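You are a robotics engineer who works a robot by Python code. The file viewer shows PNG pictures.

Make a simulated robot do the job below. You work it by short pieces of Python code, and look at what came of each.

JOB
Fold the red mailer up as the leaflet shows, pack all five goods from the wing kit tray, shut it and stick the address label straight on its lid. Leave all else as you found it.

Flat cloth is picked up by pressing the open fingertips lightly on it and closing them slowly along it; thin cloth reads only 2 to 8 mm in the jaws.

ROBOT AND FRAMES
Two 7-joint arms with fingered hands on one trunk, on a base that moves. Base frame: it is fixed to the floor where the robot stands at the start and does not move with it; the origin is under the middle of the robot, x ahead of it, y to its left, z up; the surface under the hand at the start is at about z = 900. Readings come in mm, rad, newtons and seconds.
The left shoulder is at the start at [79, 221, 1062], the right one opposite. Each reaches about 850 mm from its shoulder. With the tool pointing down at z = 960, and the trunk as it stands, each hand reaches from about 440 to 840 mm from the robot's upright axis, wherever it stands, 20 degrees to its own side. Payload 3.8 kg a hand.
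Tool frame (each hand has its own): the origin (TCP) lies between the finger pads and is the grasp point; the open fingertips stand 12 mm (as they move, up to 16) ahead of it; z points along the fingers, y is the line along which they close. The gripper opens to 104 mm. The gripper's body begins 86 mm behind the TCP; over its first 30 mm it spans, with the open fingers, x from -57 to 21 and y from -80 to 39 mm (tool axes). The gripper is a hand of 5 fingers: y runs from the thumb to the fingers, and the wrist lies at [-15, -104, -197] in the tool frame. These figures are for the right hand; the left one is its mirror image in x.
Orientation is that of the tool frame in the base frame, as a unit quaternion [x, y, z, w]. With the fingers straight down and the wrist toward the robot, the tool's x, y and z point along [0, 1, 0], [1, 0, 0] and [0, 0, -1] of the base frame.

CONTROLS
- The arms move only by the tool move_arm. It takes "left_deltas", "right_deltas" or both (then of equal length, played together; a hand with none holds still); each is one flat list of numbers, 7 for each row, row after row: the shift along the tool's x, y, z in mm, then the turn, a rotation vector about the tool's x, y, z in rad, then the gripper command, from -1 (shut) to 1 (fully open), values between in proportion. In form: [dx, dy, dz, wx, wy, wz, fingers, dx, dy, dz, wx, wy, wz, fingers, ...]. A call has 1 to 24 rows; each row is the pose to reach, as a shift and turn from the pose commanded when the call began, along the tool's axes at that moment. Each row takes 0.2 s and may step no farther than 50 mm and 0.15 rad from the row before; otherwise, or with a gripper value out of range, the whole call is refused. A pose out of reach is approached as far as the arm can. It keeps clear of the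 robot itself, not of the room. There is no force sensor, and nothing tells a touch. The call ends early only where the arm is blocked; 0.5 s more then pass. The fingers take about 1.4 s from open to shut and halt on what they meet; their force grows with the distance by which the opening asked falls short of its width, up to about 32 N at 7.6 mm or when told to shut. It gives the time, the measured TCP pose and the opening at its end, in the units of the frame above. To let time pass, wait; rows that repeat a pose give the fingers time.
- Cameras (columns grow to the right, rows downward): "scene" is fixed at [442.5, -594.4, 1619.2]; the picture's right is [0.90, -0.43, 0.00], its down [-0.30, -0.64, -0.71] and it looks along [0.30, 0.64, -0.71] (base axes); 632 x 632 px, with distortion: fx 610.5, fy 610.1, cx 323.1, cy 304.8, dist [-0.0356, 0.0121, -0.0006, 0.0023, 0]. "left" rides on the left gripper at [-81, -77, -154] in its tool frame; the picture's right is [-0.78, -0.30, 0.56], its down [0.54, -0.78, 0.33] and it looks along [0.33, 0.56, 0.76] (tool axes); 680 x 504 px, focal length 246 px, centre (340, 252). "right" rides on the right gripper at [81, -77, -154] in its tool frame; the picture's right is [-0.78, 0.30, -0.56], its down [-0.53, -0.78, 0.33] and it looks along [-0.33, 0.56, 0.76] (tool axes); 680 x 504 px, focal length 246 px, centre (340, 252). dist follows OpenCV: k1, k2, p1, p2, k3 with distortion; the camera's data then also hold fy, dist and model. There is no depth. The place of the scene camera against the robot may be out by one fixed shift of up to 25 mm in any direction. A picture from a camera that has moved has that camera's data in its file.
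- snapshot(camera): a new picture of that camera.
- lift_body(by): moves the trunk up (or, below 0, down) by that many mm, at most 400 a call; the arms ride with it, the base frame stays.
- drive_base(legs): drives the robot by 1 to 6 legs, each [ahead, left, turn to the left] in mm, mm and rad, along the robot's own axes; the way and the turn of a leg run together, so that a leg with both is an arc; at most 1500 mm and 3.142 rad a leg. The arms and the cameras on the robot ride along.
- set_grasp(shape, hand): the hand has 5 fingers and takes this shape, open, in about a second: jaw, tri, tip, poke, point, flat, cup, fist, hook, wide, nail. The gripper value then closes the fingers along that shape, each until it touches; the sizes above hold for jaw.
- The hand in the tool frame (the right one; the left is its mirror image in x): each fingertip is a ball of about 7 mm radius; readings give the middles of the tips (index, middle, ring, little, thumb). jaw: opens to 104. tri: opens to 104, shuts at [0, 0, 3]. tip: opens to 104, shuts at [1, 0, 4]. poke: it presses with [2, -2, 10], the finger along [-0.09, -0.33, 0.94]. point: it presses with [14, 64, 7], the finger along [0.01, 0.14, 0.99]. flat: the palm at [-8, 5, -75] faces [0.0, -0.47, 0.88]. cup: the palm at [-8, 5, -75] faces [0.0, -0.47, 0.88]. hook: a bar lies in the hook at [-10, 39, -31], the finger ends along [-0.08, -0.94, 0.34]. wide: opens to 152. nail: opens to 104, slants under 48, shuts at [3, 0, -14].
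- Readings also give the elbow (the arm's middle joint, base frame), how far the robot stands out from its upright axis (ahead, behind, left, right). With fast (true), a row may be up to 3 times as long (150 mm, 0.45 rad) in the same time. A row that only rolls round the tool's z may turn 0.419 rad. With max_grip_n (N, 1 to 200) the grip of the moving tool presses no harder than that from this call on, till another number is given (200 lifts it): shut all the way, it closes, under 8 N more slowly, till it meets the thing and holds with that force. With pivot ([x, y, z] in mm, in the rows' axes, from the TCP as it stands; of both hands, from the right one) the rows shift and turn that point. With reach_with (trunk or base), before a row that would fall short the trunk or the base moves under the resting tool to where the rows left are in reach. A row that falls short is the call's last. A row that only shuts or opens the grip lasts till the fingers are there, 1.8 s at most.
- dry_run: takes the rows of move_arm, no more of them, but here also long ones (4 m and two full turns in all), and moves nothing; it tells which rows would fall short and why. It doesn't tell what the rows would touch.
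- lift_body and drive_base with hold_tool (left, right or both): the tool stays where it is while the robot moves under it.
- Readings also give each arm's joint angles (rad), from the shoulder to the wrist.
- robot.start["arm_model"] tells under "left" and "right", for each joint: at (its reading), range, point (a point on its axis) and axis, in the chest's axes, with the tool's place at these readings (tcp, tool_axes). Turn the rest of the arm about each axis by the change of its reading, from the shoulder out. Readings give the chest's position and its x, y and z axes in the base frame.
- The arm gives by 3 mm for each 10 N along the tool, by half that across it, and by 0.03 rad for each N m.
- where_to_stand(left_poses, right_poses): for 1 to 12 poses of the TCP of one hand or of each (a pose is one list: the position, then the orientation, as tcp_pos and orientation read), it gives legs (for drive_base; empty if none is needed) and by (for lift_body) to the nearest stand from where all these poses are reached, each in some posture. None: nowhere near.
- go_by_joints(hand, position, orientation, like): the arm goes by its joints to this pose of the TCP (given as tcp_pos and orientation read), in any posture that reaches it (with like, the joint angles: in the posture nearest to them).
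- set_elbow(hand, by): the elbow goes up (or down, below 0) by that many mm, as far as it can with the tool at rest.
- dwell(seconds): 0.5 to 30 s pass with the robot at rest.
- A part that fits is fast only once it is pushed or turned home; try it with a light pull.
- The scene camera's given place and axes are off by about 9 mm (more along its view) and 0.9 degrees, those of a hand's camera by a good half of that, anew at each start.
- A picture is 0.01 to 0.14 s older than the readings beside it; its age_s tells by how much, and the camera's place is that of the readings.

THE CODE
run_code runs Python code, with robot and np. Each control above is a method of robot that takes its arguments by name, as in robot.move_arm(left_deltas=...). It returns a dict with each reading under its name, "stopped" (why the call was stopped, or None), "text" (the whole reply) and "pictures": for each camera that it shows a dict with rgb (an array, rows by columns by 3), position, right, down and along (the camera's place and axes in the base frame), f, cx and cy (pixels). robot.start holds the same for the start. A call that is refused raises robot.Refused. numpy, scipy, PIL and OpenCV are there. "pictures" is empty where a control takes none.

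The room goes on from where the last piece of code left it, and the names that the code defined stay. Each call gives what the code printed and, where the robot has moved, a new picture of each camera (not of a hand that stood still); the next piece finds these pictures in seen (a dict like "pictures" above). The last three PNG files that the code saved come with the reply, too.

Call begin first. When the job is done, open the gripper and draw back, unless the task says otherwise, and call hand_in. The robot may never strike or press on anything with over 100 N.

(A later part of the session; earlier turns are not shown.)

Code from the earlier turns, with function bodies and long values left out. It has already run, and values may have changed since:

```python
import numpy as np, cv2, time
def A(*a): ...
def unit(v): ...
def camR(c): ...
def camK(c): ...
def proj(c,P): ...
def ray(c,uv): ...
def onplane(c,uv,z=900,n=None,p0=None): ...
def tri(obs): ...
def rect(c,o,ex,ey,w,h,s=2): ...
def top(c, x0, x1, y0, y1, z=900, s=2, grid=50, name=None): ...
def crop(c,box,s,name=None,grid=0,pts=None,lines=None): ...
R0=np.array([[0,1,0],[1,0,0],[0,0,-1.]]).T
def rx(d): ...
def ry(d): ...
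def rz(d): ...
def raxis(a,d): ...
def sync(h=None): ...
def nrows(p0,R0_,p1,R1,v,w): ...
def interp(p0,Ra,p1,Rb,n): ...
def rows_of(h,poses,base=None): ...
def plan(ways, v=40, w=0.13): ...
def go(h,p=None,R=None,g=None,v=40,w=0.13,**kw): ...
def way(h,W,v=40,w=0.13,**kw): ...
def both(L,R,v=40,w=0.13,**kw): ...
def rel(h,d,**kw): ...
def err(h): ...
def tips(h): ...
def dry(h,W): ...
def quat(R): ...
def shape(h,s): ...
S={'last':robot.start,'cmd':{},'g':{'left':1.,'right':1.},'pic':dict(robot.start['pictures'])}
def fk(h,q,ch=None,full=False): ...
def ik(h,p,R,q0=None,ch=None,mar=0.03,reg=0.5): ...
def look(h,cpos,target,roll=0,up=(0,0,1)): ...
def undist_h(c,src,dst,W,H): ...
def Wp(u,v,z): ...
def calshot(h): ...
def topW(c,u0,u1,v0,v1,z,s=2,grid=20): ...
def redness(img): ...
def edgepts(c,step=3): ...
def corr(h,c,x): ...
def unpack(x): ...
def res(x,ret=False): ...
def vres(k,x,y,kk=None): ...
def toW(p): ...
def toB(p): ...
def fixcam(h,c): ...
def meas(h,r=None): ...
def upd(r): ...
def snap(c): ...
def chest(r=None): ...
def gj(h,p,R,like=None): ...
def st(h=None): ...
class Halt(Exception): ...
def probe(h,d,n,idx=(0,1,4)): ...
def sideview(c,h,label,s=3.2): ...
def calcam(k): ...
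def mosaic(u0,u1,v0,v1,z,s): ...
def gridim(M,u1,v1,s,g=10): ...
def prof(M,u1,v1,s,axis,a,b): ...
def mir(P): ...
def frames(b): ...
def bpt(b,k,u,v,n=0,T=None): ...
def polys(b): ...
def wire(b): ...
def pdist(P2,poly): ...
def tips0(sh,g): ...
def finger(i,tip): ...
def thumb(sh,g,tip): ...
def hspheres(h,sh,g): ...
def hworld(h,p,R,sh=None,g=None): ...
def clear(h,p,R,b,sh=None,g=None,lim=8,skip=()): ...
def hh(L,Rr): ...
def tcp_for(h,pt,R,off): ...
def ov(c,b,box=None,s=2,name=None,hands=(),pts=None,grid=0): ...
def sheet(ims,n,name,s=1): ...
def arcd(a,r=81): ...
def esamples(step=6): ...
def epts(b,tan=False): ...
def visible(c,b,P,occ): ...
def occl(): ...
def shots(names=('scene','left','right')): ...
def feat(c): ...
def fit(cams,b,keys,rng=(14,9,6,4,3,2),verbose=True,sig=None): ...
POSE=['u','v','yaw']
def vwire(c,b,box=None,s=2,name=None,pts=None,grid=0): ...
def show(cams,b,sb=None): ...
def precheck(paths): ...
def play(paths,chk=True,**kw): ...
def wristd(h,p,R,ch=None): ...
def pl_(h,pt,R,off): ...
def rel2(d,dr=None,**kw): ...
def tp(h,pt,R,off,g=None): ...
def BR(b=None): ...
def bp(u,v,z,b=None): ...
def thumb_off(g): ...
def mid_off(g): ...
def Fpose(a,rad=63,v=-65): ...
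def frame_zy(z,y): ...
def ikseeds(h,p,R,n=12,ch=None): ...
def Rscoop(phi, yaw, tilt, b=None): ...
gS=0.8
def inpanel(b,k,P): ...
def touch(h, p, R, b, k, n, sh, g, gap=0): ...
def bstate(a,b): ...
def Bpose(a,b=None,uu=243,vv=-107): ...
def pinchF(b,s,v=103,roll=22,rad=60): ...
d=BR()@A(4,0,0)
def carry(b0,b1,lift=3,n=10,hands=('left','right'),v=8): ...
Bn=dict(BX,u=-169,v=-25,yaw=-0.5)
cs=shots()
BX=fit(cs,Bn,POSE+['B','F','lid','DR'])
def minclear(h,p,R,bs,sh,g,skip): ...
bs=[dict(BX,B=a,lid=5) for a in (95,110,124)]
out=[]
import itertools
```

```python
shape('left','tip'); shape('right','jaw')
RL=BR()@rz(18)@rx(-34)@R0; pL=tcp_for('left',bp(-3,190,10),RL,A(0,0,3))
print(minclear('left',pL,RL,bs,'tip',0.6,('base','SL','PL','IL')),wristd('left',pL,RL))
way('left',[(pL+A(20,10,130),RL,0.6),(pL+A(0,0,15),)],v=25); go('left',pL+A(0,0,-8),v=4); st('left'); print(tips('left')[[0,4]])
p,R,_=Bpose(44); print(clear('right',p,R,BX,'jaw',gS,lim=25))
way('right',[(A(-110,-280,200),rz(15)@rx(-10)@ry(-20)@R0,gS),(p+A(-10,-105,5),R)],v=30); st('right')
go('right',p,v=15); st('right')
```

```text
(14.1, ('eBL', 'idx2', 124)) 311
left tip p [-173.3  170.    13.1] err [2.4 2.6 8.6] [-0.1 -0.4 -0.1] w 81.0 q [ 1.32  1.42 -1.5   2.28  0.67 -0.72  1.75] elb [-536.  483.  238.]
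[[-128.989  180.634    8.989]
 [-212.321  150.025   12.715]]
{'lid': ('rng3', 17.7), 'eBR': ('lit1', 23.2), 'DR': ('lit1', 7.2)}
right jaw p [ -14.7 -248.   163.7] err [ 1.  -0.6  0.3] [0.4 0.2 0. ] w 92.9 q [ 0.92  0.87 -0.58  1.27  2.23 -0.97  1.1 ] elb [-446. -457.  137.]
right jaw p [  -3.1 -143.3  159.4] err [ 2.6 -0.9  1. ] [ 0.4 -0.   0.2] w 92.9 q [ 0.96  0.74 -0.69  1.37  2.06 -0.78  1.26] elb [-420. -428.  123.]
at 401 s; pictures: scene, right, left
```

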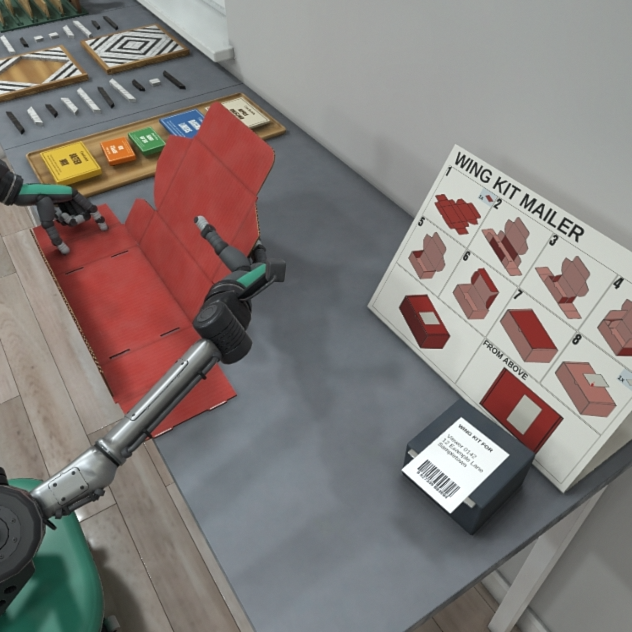

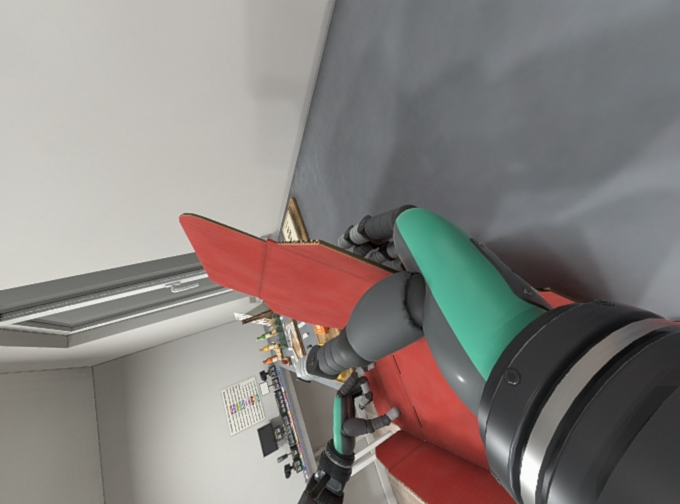

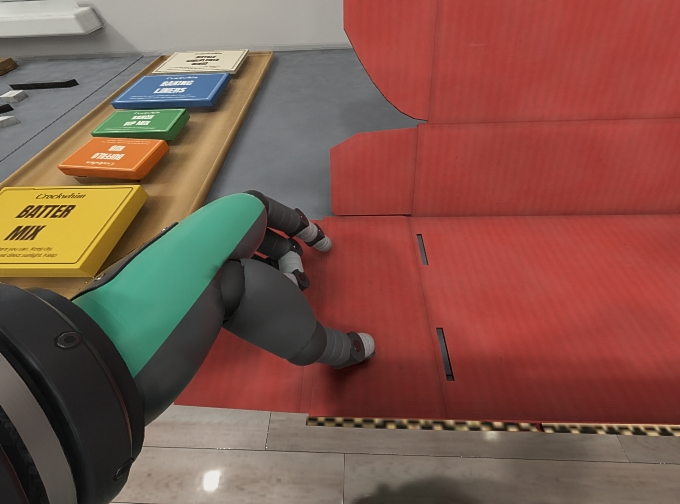

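```python
print(S['last']['left_fingertips'])
way('right',[Bpose(a) for a in range(48,97,4)],v=12,w=0.08); st()
cs=shots(); b=fit(cs,dict(BX,B=99,lid=4,DR=17),POSE+['pitch','roll','z','B','lid','DR','F'],rng=(30,20,14,9,6,4,3,2)); print(inpanel(b,'lid',tips('right'))); show(cs[:2],b,(0,20,400,460))
```

```text
[[-0.8, 46.8, 5.3], [8.7, -3.6, -48.7], [24.9, -6.7, -57.1], [36.7, -8.0, -64.1], [-5.4, -43.9, 5.0]]
left tip p [-174.1  167.4   13.4] err [1.6 0.1 8.9] [-0.1 -0.5 -0.4] w 80.5 q [ 1.32  1.42 -1.5   2.28  0.68 -0.72  1.75] elb [-536.  486.  238.]
right jaw p [-156.  -141.1  177.3] err [ 1.2 -0.4  0.7] [ 0.  -0.1  0.1] w 92.8 q [ 0.39  0.95 -0.27  1.96  2.17 -0.61  0.5 ] elb [-532. -476.   97.]
fit u=-175.4 v=-27.3 yaw=-1.0 pitch=0.0 roll=-0.6 z=2.3 B=98.2 lid=-2.0 DR=19.8 F=89.3 rms 0.16
[[ 257.36  -104.39   -14.724]
 [ 240.768 -104.512  -12.82 ]
 [ 224.117 -107.379  -12.288]
 [ 208.92  -124.198  -11.643]
 [ 264.534 -119.034   92.096]]
at 406 s; pictures: scene, right, a.png, b.png
```

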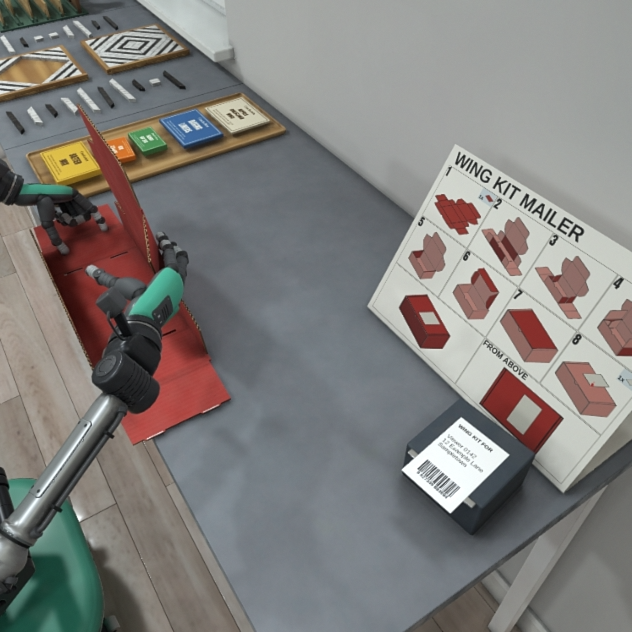

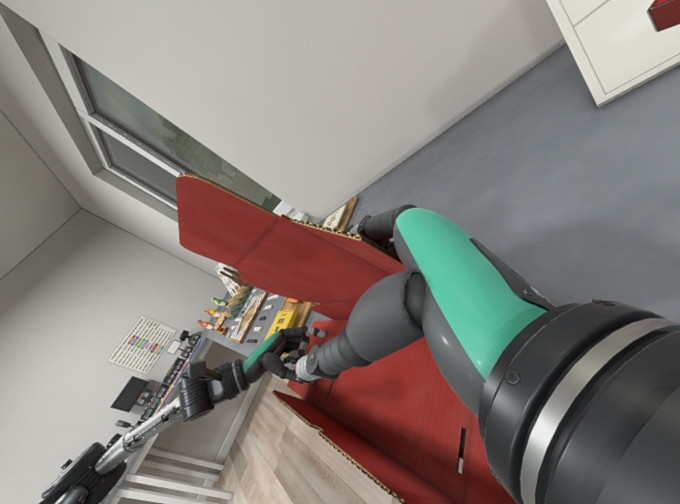

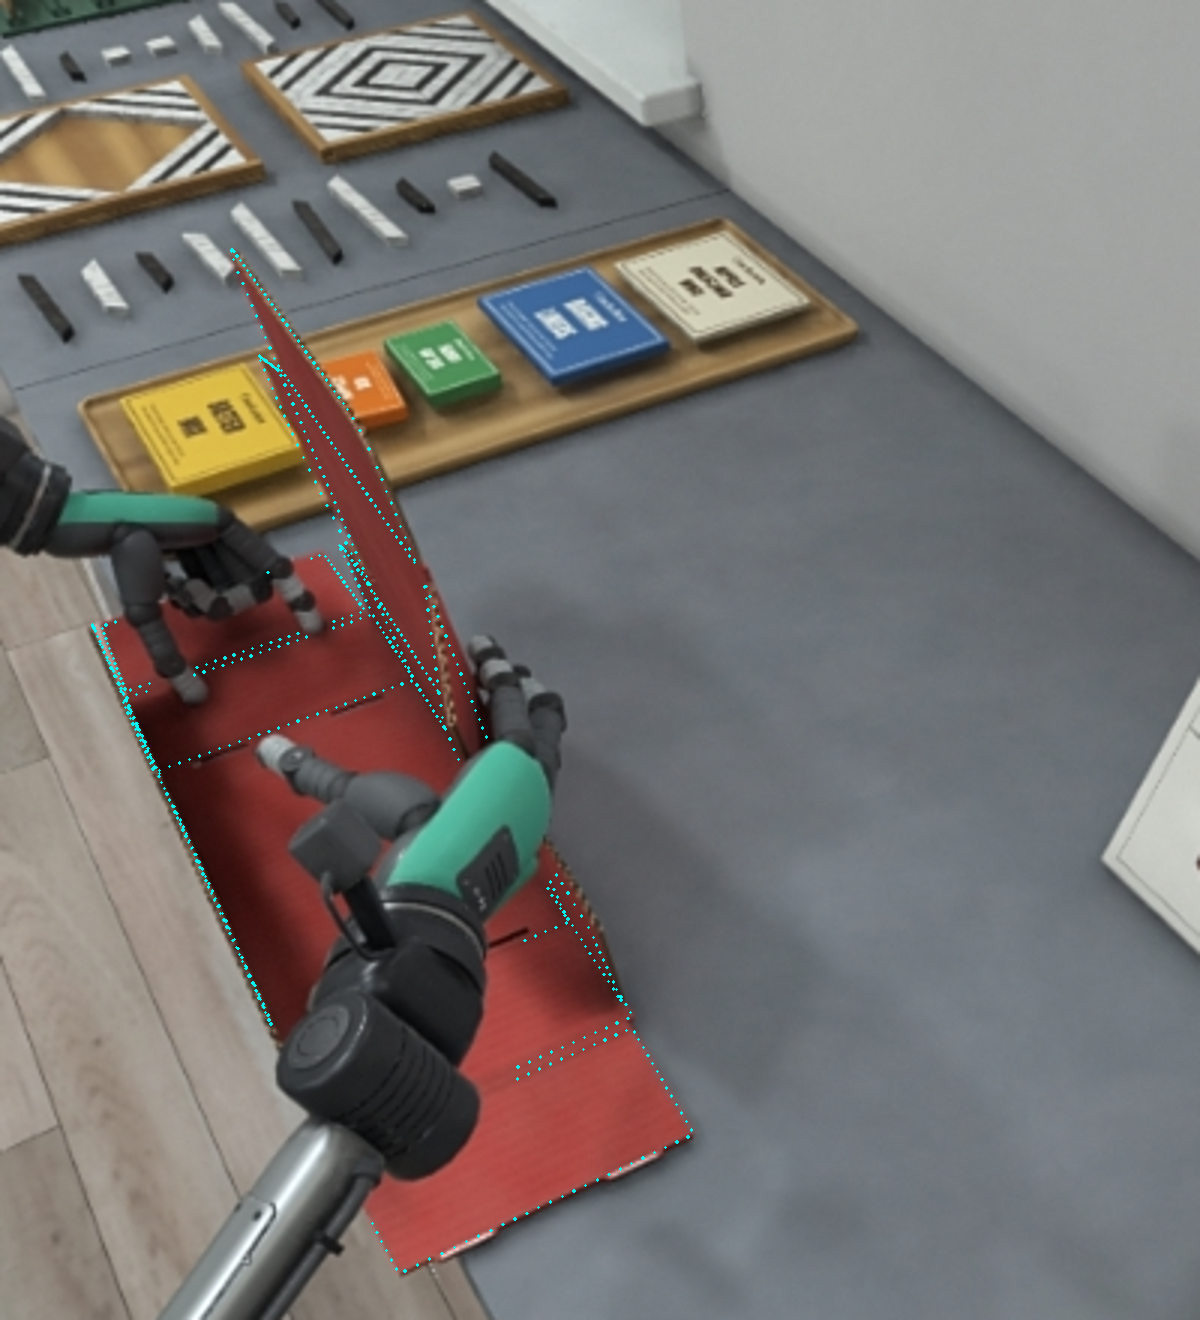

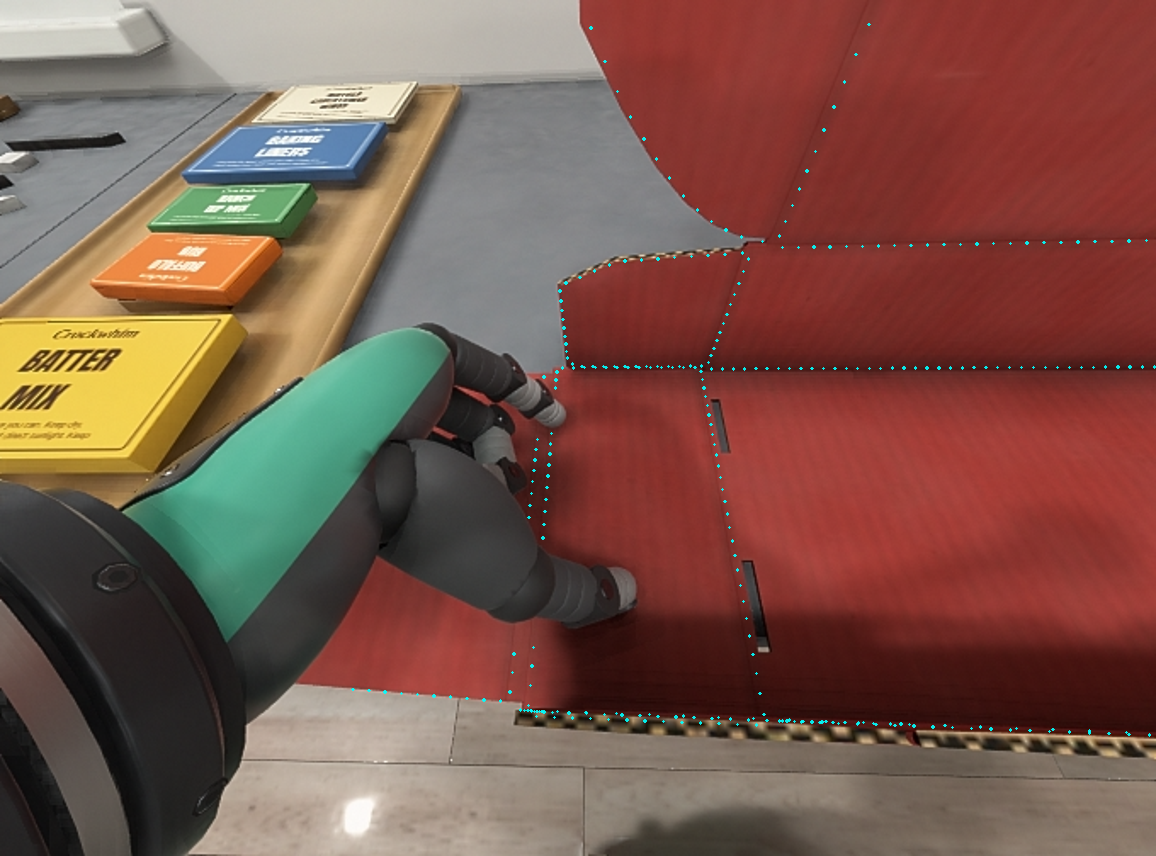

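```python
BX=dict(BX,u=b['u'],v=b['v'],yaw=b['yaw'])
way('right',[Bpose(a) for a in range(96,117,4)],v=10,w=0.08); st()
cs=shots(); b=fit(cs,dict(BX,B=117,lid=4,DR=17),POSE+['pitch','roll','z','B','lid','DR','F'],rng=(30,20,14,9,6,4,3,2)); print(inpanel(b,'lid',tips('right'))); show(cs,b,(0,20,400,460))
```

```text
left tip p [-174.   167.2   13.4] err [ 1.7 -0.1  8.9] [-0.3 -0.3 -0.6] w 80.5 q [ 1.32  1.42 -1.5   2.28  0.69 -0.72  1.74] elb [-536.  483.  237.]
right jaw p [-217.2 -141.7  150.1] err [ 2.  -0.1  0.3] [ 0.  -0.1  0.2] w 92.8 q [-0.01  0.93 -0.    2.18  2.16 -0.55  0.16] elb [-600. -476.   84.]
fit u=-176.2 v=-23.1 yaw=-1.3 pitch=-4.1 roll=-0.2 z=-5.3 B=110.6 lid=5.0 DR=17.8 F=92.9 rms 0.17
[[ 257.68  -109.572  -14.283]
 [ 241.737 -111.763   -9.817]
 [ 225.416 -118.004   -6.34 ]
 [ 212.999 -136.698   -3.399]
 [ 283.283 -122.894   89.848]]
at 408 s; pictures: scene, right, a.png, b.png, c.png
```

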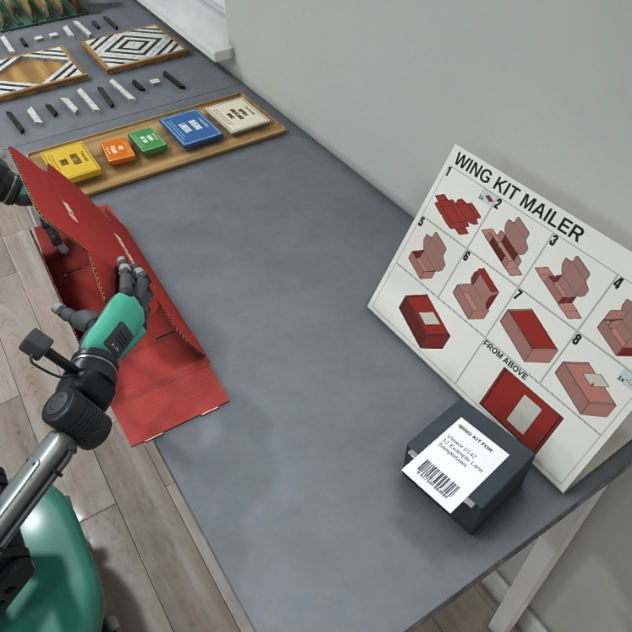

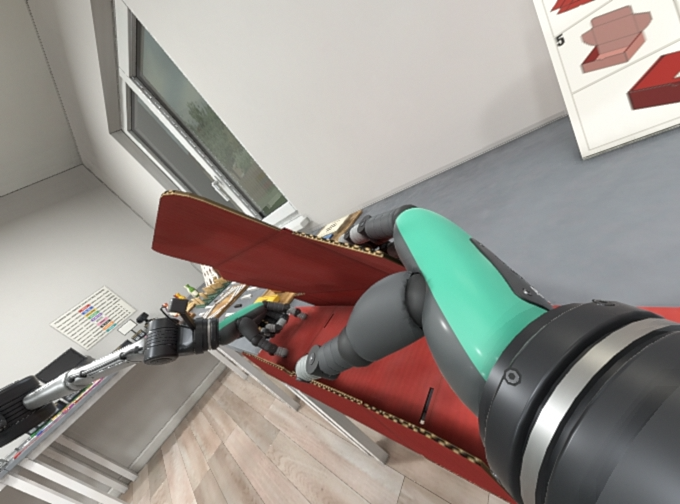

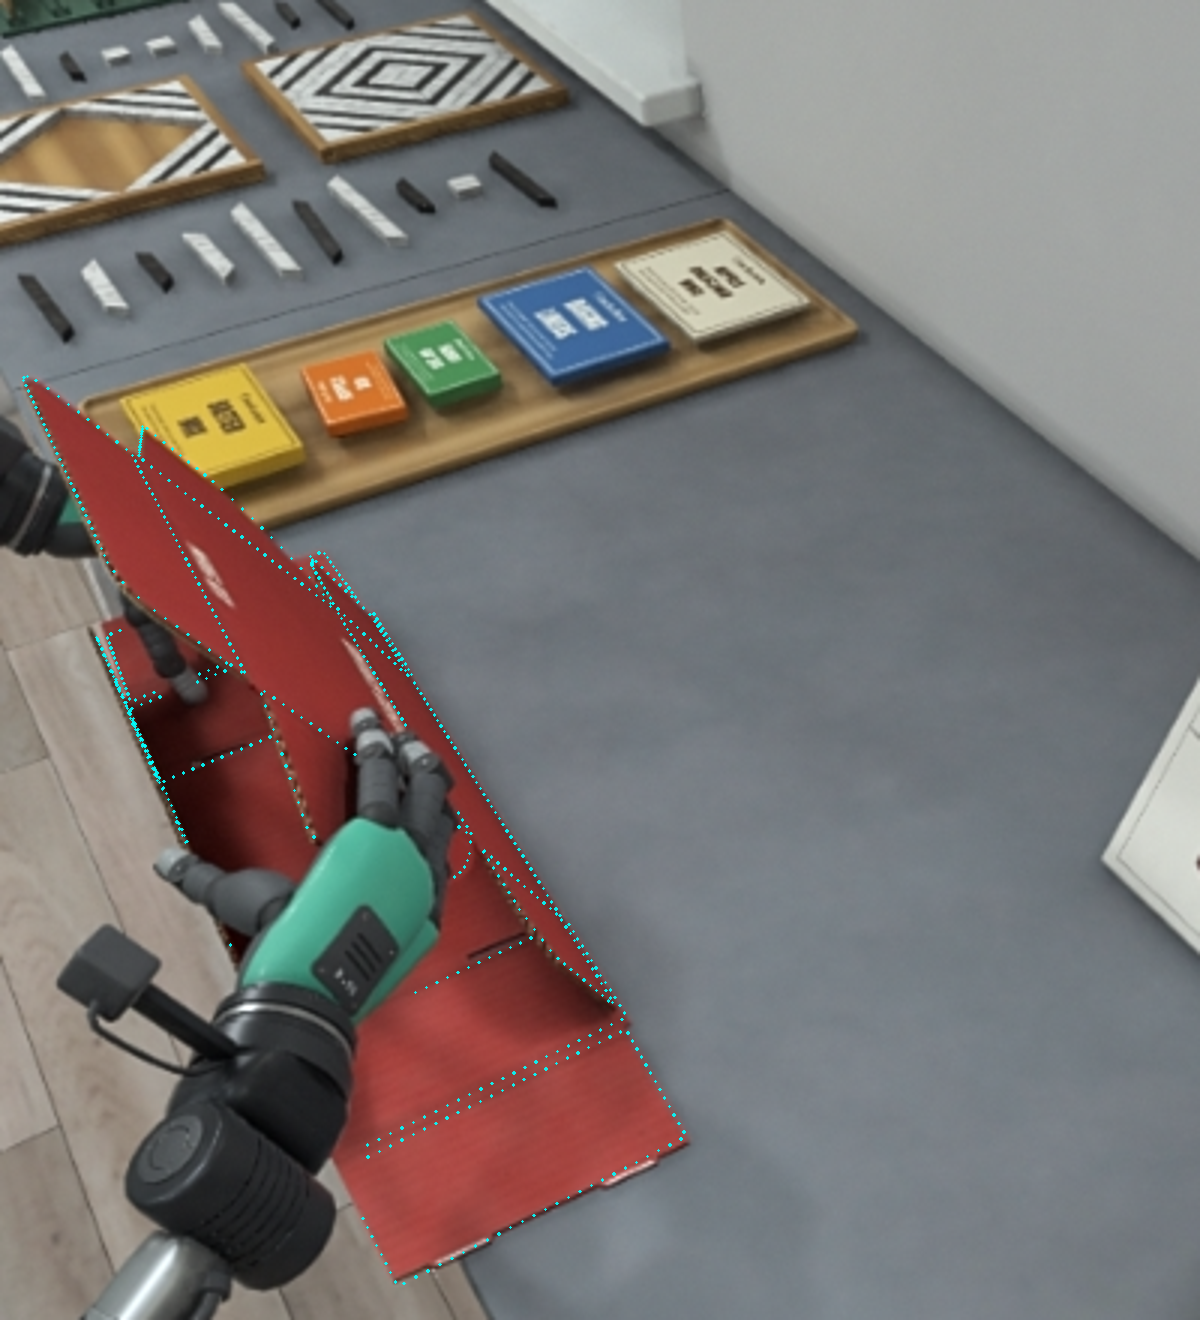

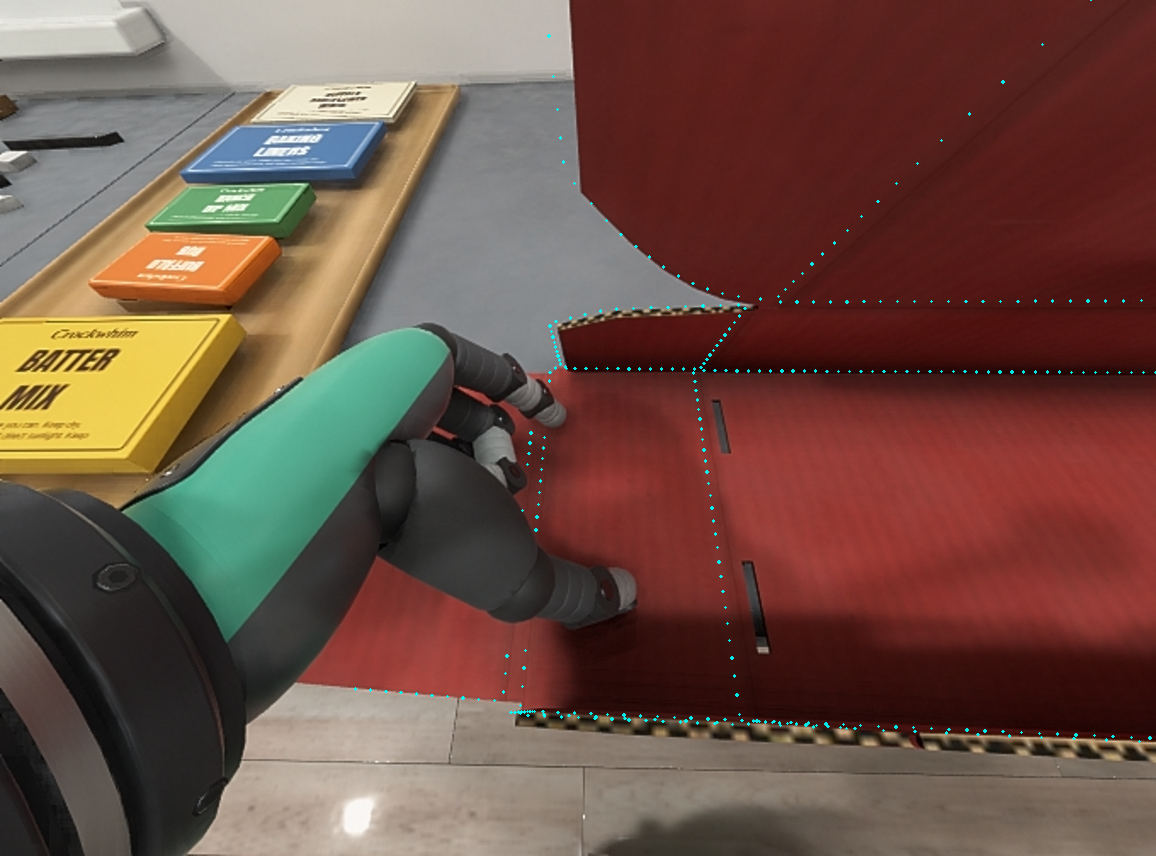

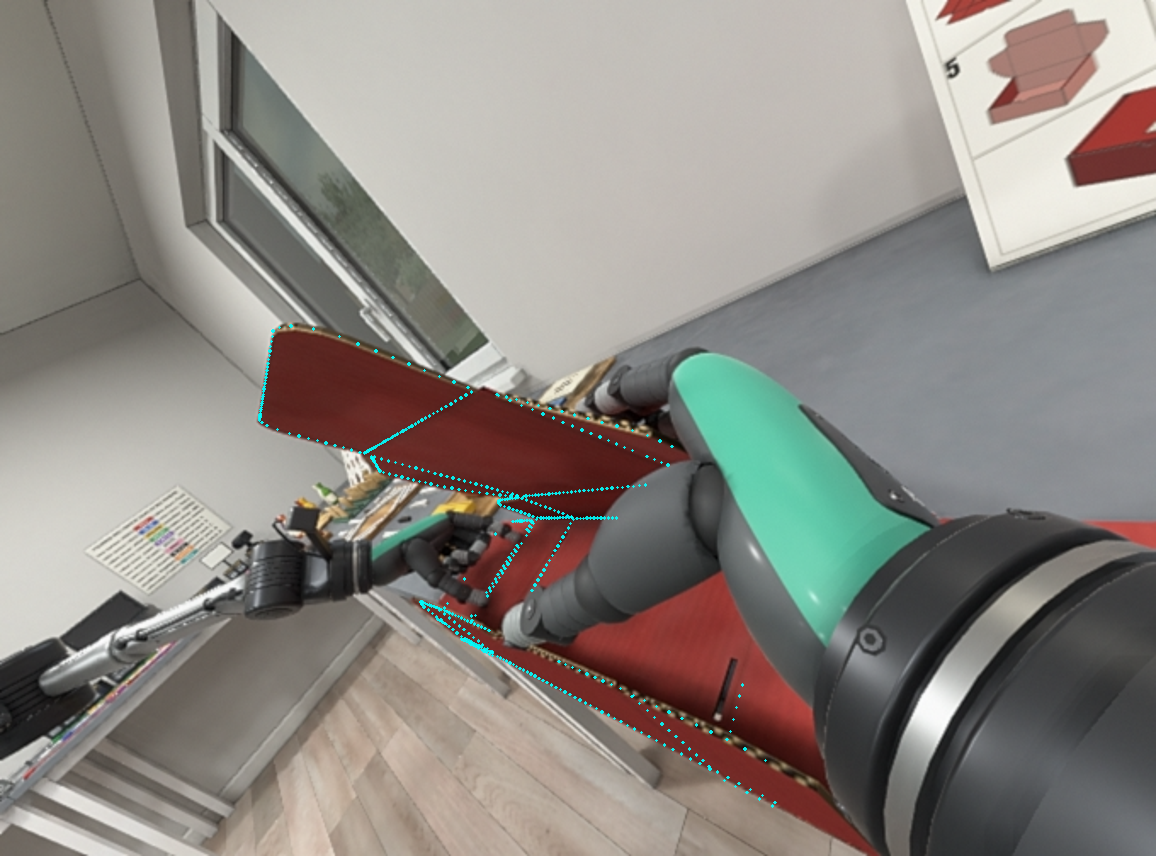

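```python
b=fit(cs,dict(BX,B=115,lid=5,DR=17),POSE+['B','lid','DR'])
print(clear('right',*meas('right'),b,lim=30), clear('left',*meas('left'),dict(b,B=122),lim=20))
BX=dict(BX,u=b['u'],v=b['v'],yaw=b['yaw'])
for a in (119,122): print(clear('right',*Bpose(a)[:2],dict(b,B=a),lim=30))
```

```text
fit u=-176.5 v=-25.9 yaw=-1.3 B=114.6 lid=5.2 DR=18.4 rms 0.18
{'lid': ('rng3', -1.0), 'DR': ('rng3', -1.0)} {'eBL': ('idx2', 15.7), 'eFL': ('th1', 17.0), 'SL': ('th3', -0.0), 'PL': ('idx3', 0.6), 'IL': ('idx3', 2.5), 'table': ('th3', 1.8)}
{'lid': ('rng3', -0.7), 'DR': ('lit1', -1.4)}
{'lid': ('rng3', -0.7), 'DR': ('lit1', -1.0)}
at 408 s; pictures: none, as the robot has not moved
```

```python
way('right',[Bpose(a) for a in (119,121.5)],v=8,w=0.08)
cs=shots(); b=fit(cs,dict(b,B=120),POSE+['B','lid','DR'])
way('right',[Bpose(a) for a in range(118,73,-4)],v=12,w=0.08)
cs=shots(); b=fit(cs,dict(b,B=87,lid=0),POSE+['B','lid','DR','F'],rng=(20,14,9,6,4,3,2)); print(clear('right',*meas('right'),b,lim=30)); show(cs[:2],b,(0,20,400,460))
```

```text
fit u=-176.6 v=-25.8 yaw=-1.3 B=121.0 lid=4.2 DR=14.5(?1) rms 0.18
fit u=-176.8 v=-26.6 yaw=-1.4 B=86.8 lid=-5.0 DR=14.2 F=88.7 rms 0.19
{'lid': ('rng3', 22.2), 'DR': ('palm', 7.9)}
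at 414 s; pictures: scene, right, a.png, b.png
```

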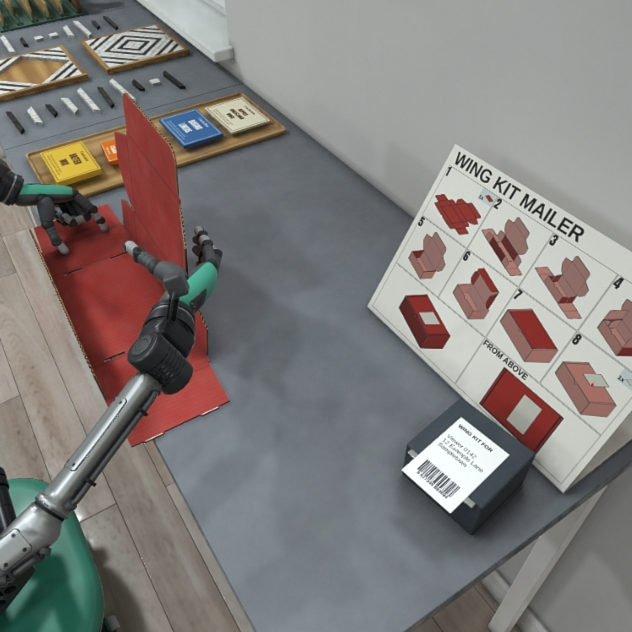

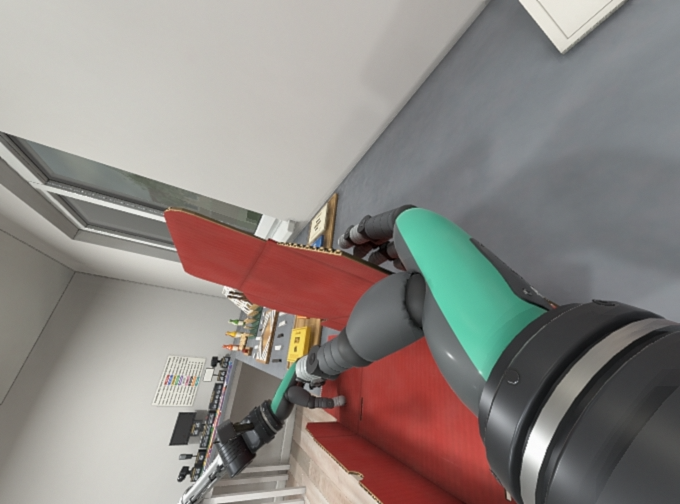

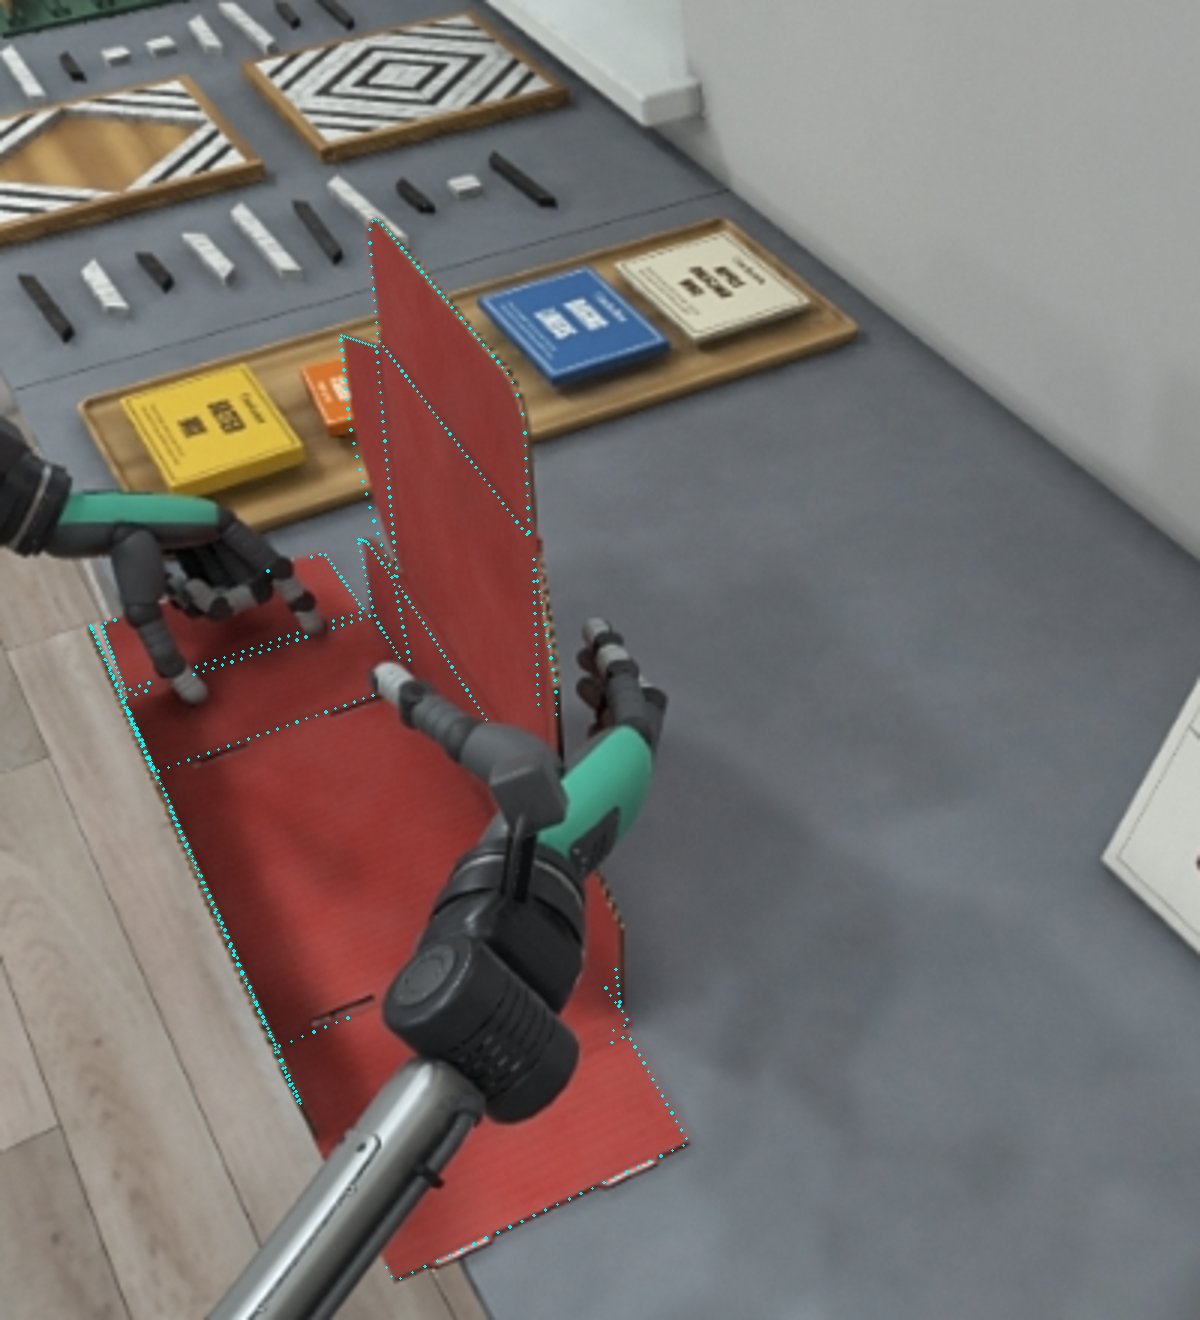

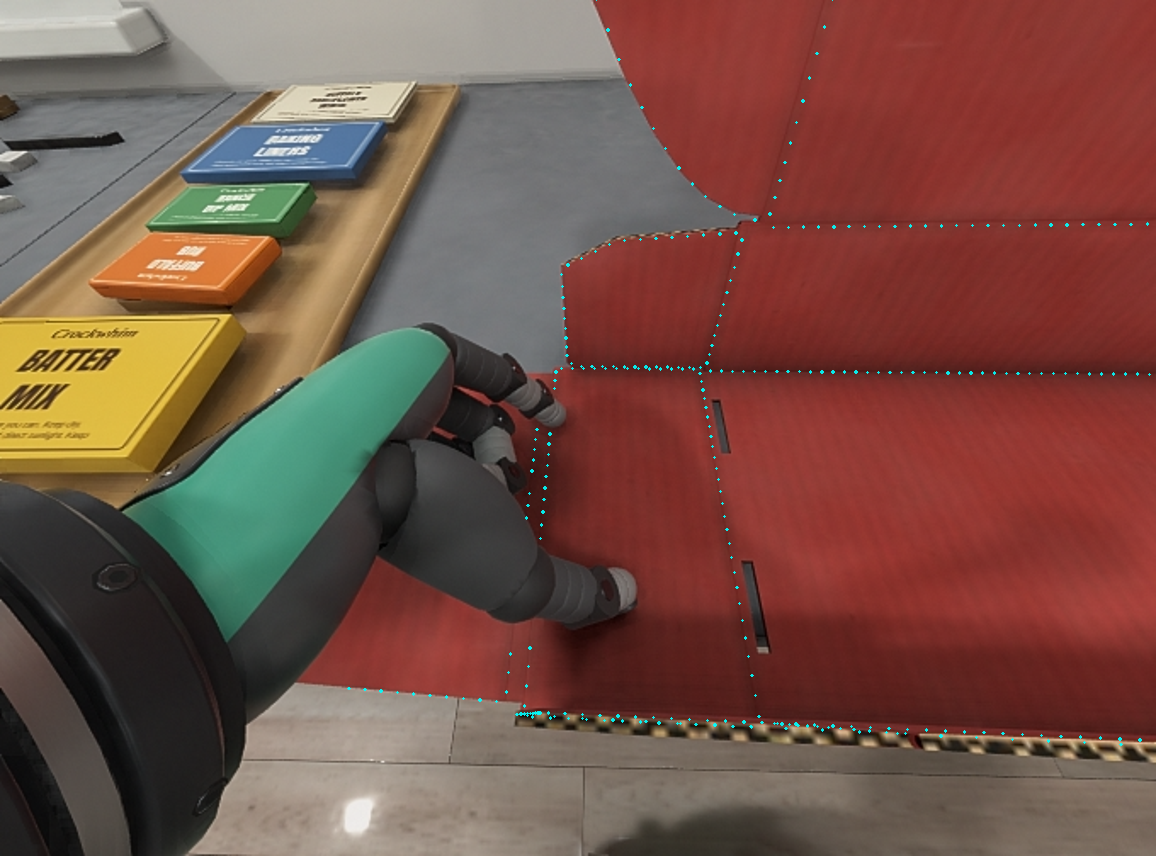

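```python
way('right',[Bpose(a) for a in list(range(80,121,4))+[122.5,124]],v=12,w=0.08)
cs=shots(); b=fit(cs,dict(b,B=123,lid=4),POSE+['B','lid'])
way('right',[Bpose(a) for a in range(120,75,-4)],v=12,w=0.08)
p,R=S['cmd']['right']; go('right',p+BR()@A(0,-110,5),v=20)
cs=shots(); b=fit(cs,dict(b,B=88,lid=-4),POSE+['B','lid','DR','DL','T','F','eBR','eBL','eFR','eFL'],rng=(14,9,6,4,3,2)); BX=b; show(cs,b,(0,20,400,460))
```

```text
fit u=-176.6 v=-25.7 yaw=-1.4 B=124.0 lid=3.7 rms 0.17
fit u=-177.0 v=-25.6 yaw=-1.4 B=87.6 lid=1.3 DR=13.4 DL=5.3 T=-23.6(?2) F=88.4 eBR=3.8(?3) eBL=3.2 eFR=0.6 eFL=0.6 rms 0.16
at 425 s; pictures: scene, right, a.png, b.png, c.png
```

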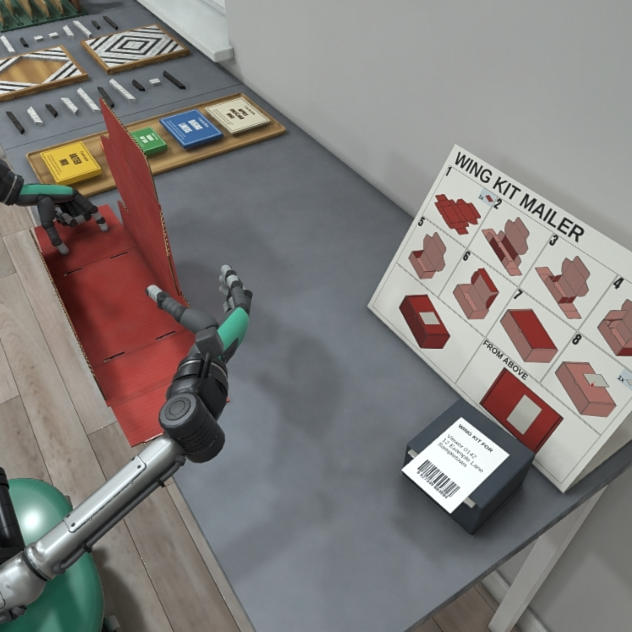

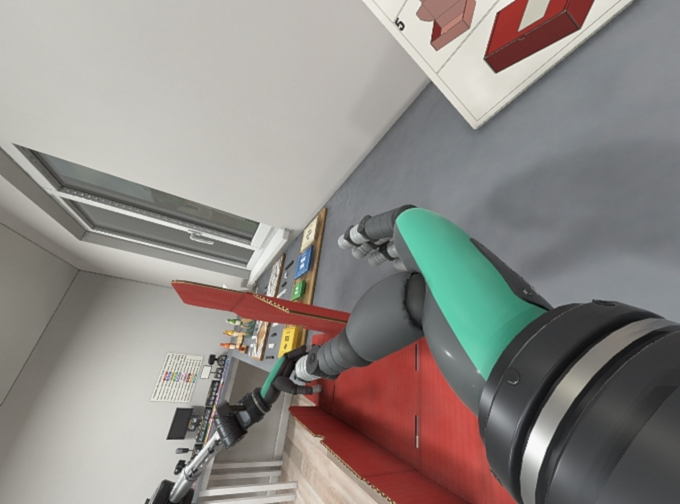

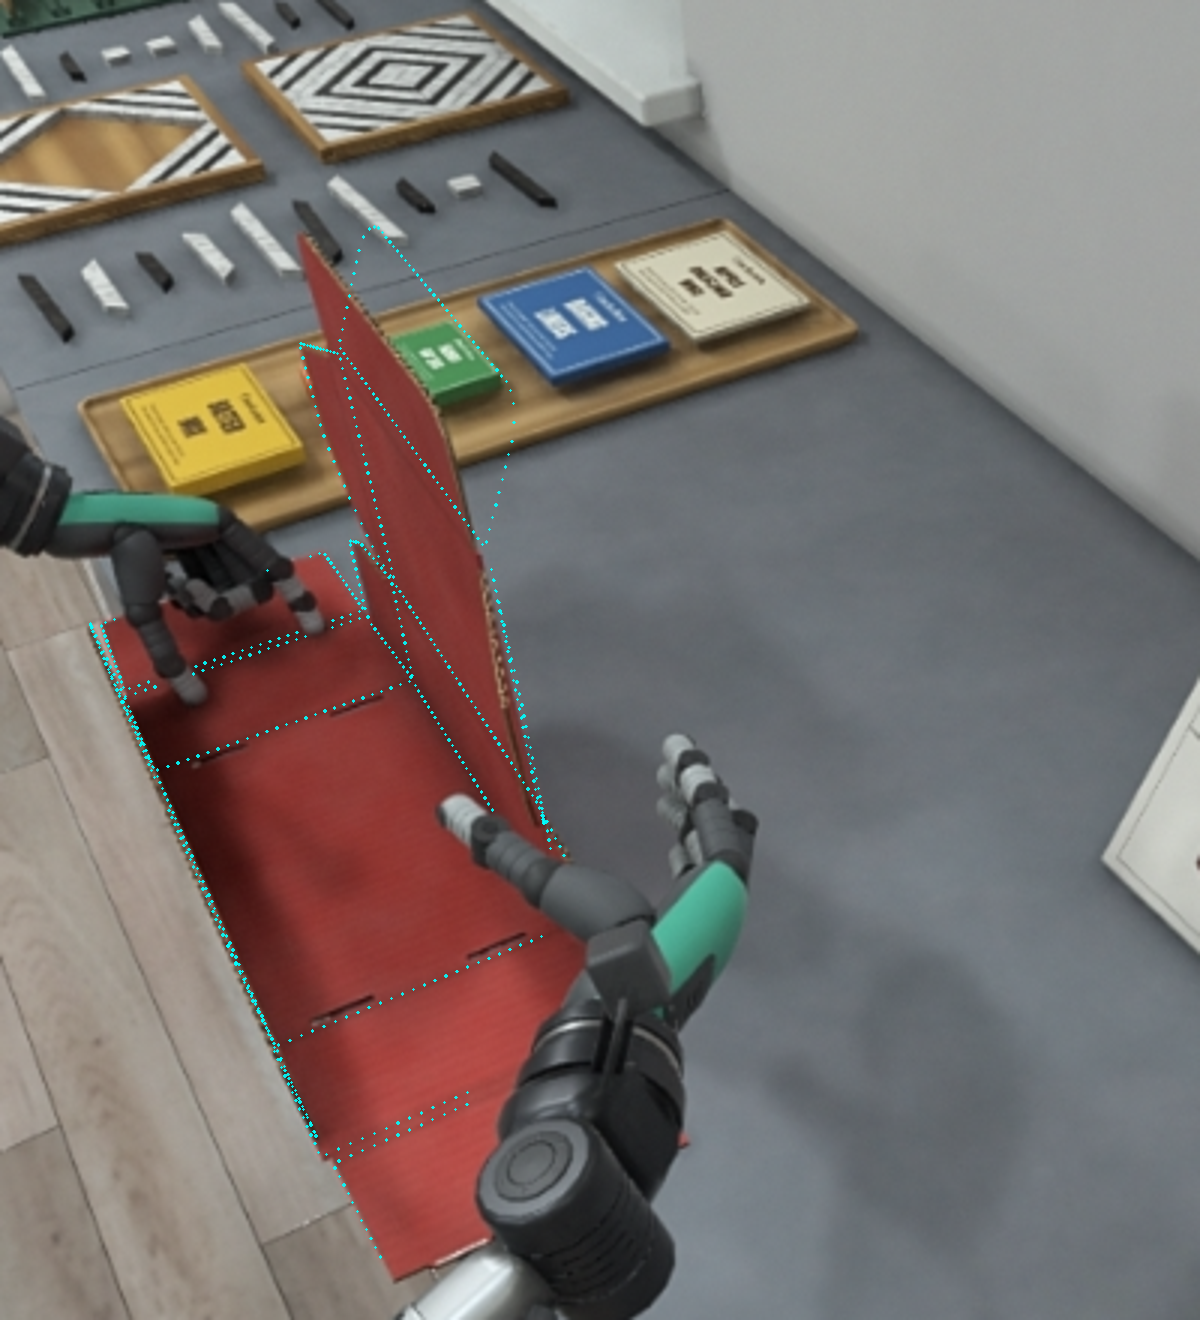

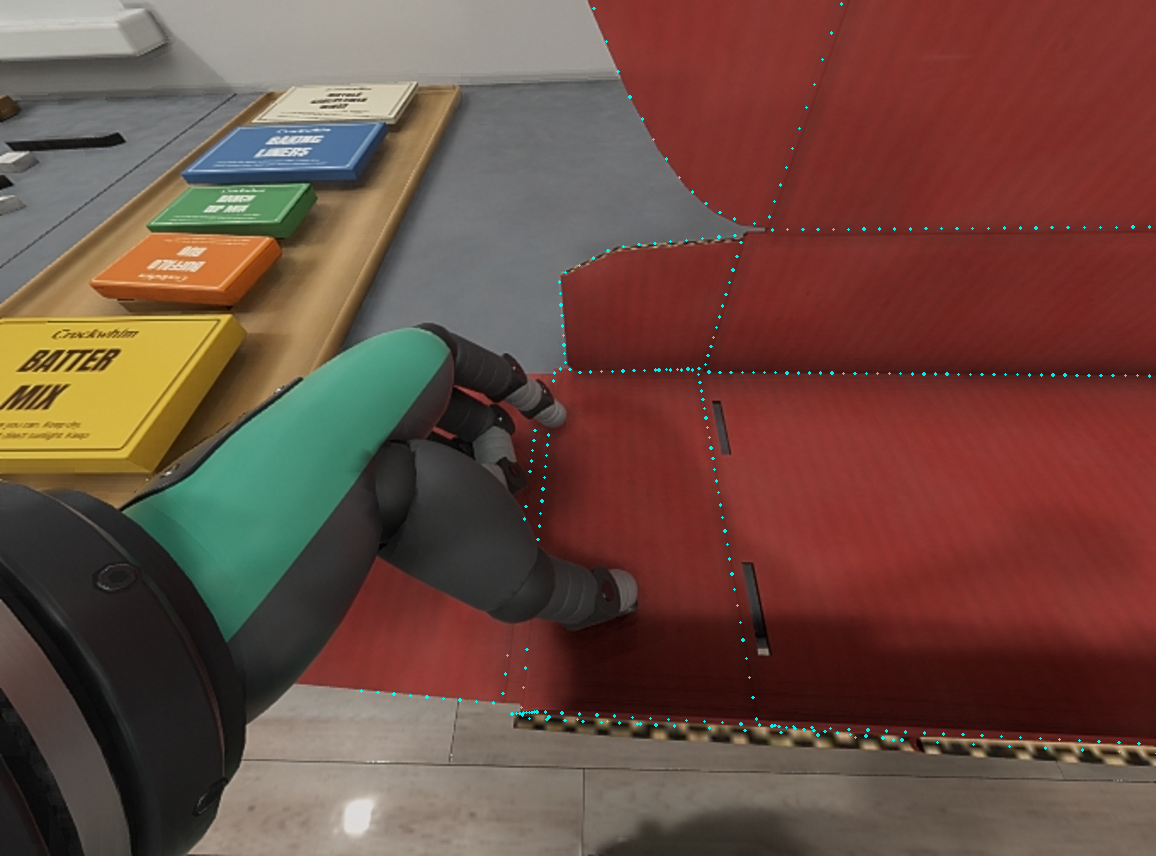

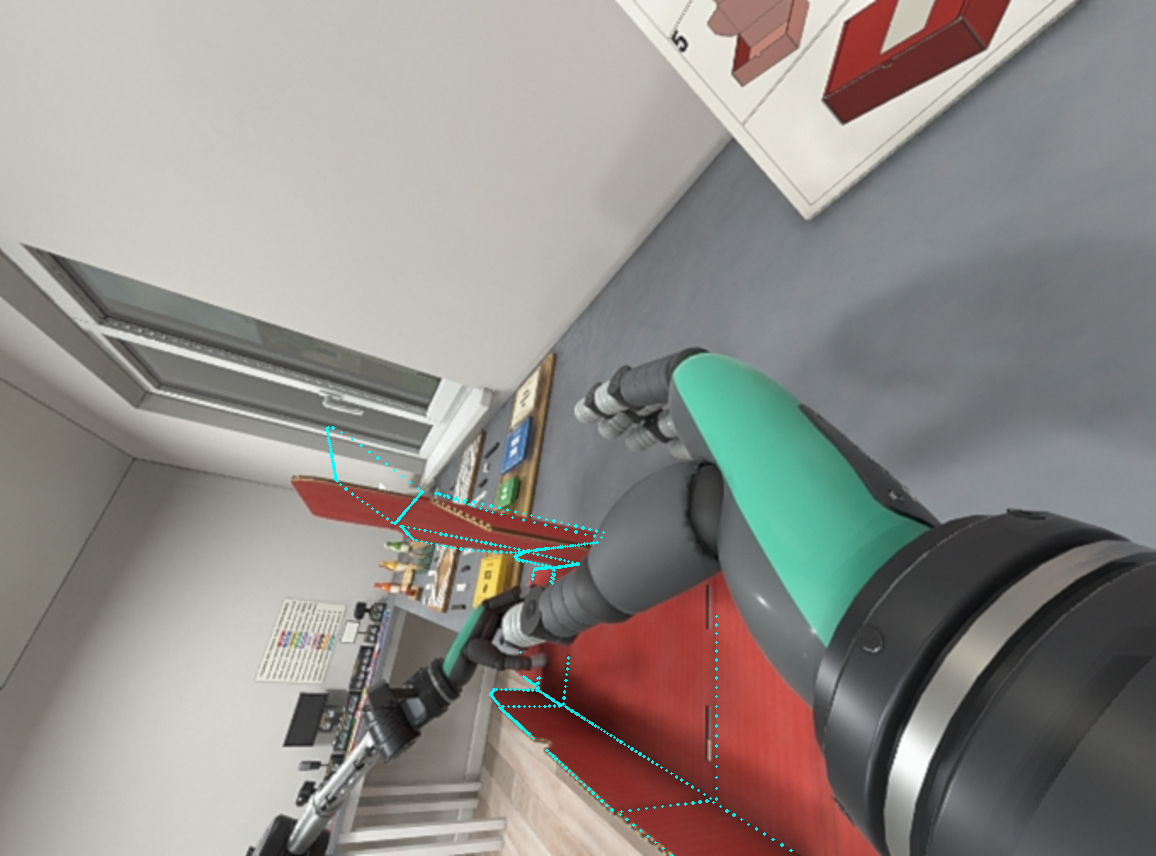

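```python
way('right',[(S['cmd']['right'][0]+A(-60,-20,40),),(A(-215,-230,200),rz(25)@ry(-15)@R0)],v=30)
cs=shots(); b=fit(cs,dict(u=-176.8,v=-25.8,yaw=-1.4,F=88.5,B=91,lid=0,DR=15),POSE+['B','lid','DR','F'],rng=(14,9,6,4,3,2))
b=fit(cs,b,POSE+['B','lid','DR','DL','T','F','eBR','eBL','eFR','eFL'],rng=(4,3,2)); BX=b; show(cs,b,(0,20,400,460))
```

```text
fit u=-177.2 v=-26.5 yaw=-1.2 B=89.9 lid=0.0 DR=11.0 F=89.2 rms 0.18
fit u=-177.3 v=-26.7 yaw=-1.2 B=89.3 lid=0.7 DR=11.6 DL=1.5 T=0.5 F=89.1 eBR=-0.1 eBL=0.7 eFR=-0.1 eFL=0.3 rms 0.18
at 429 s; pictures: scene, right, a.png, b.png, c.png
```

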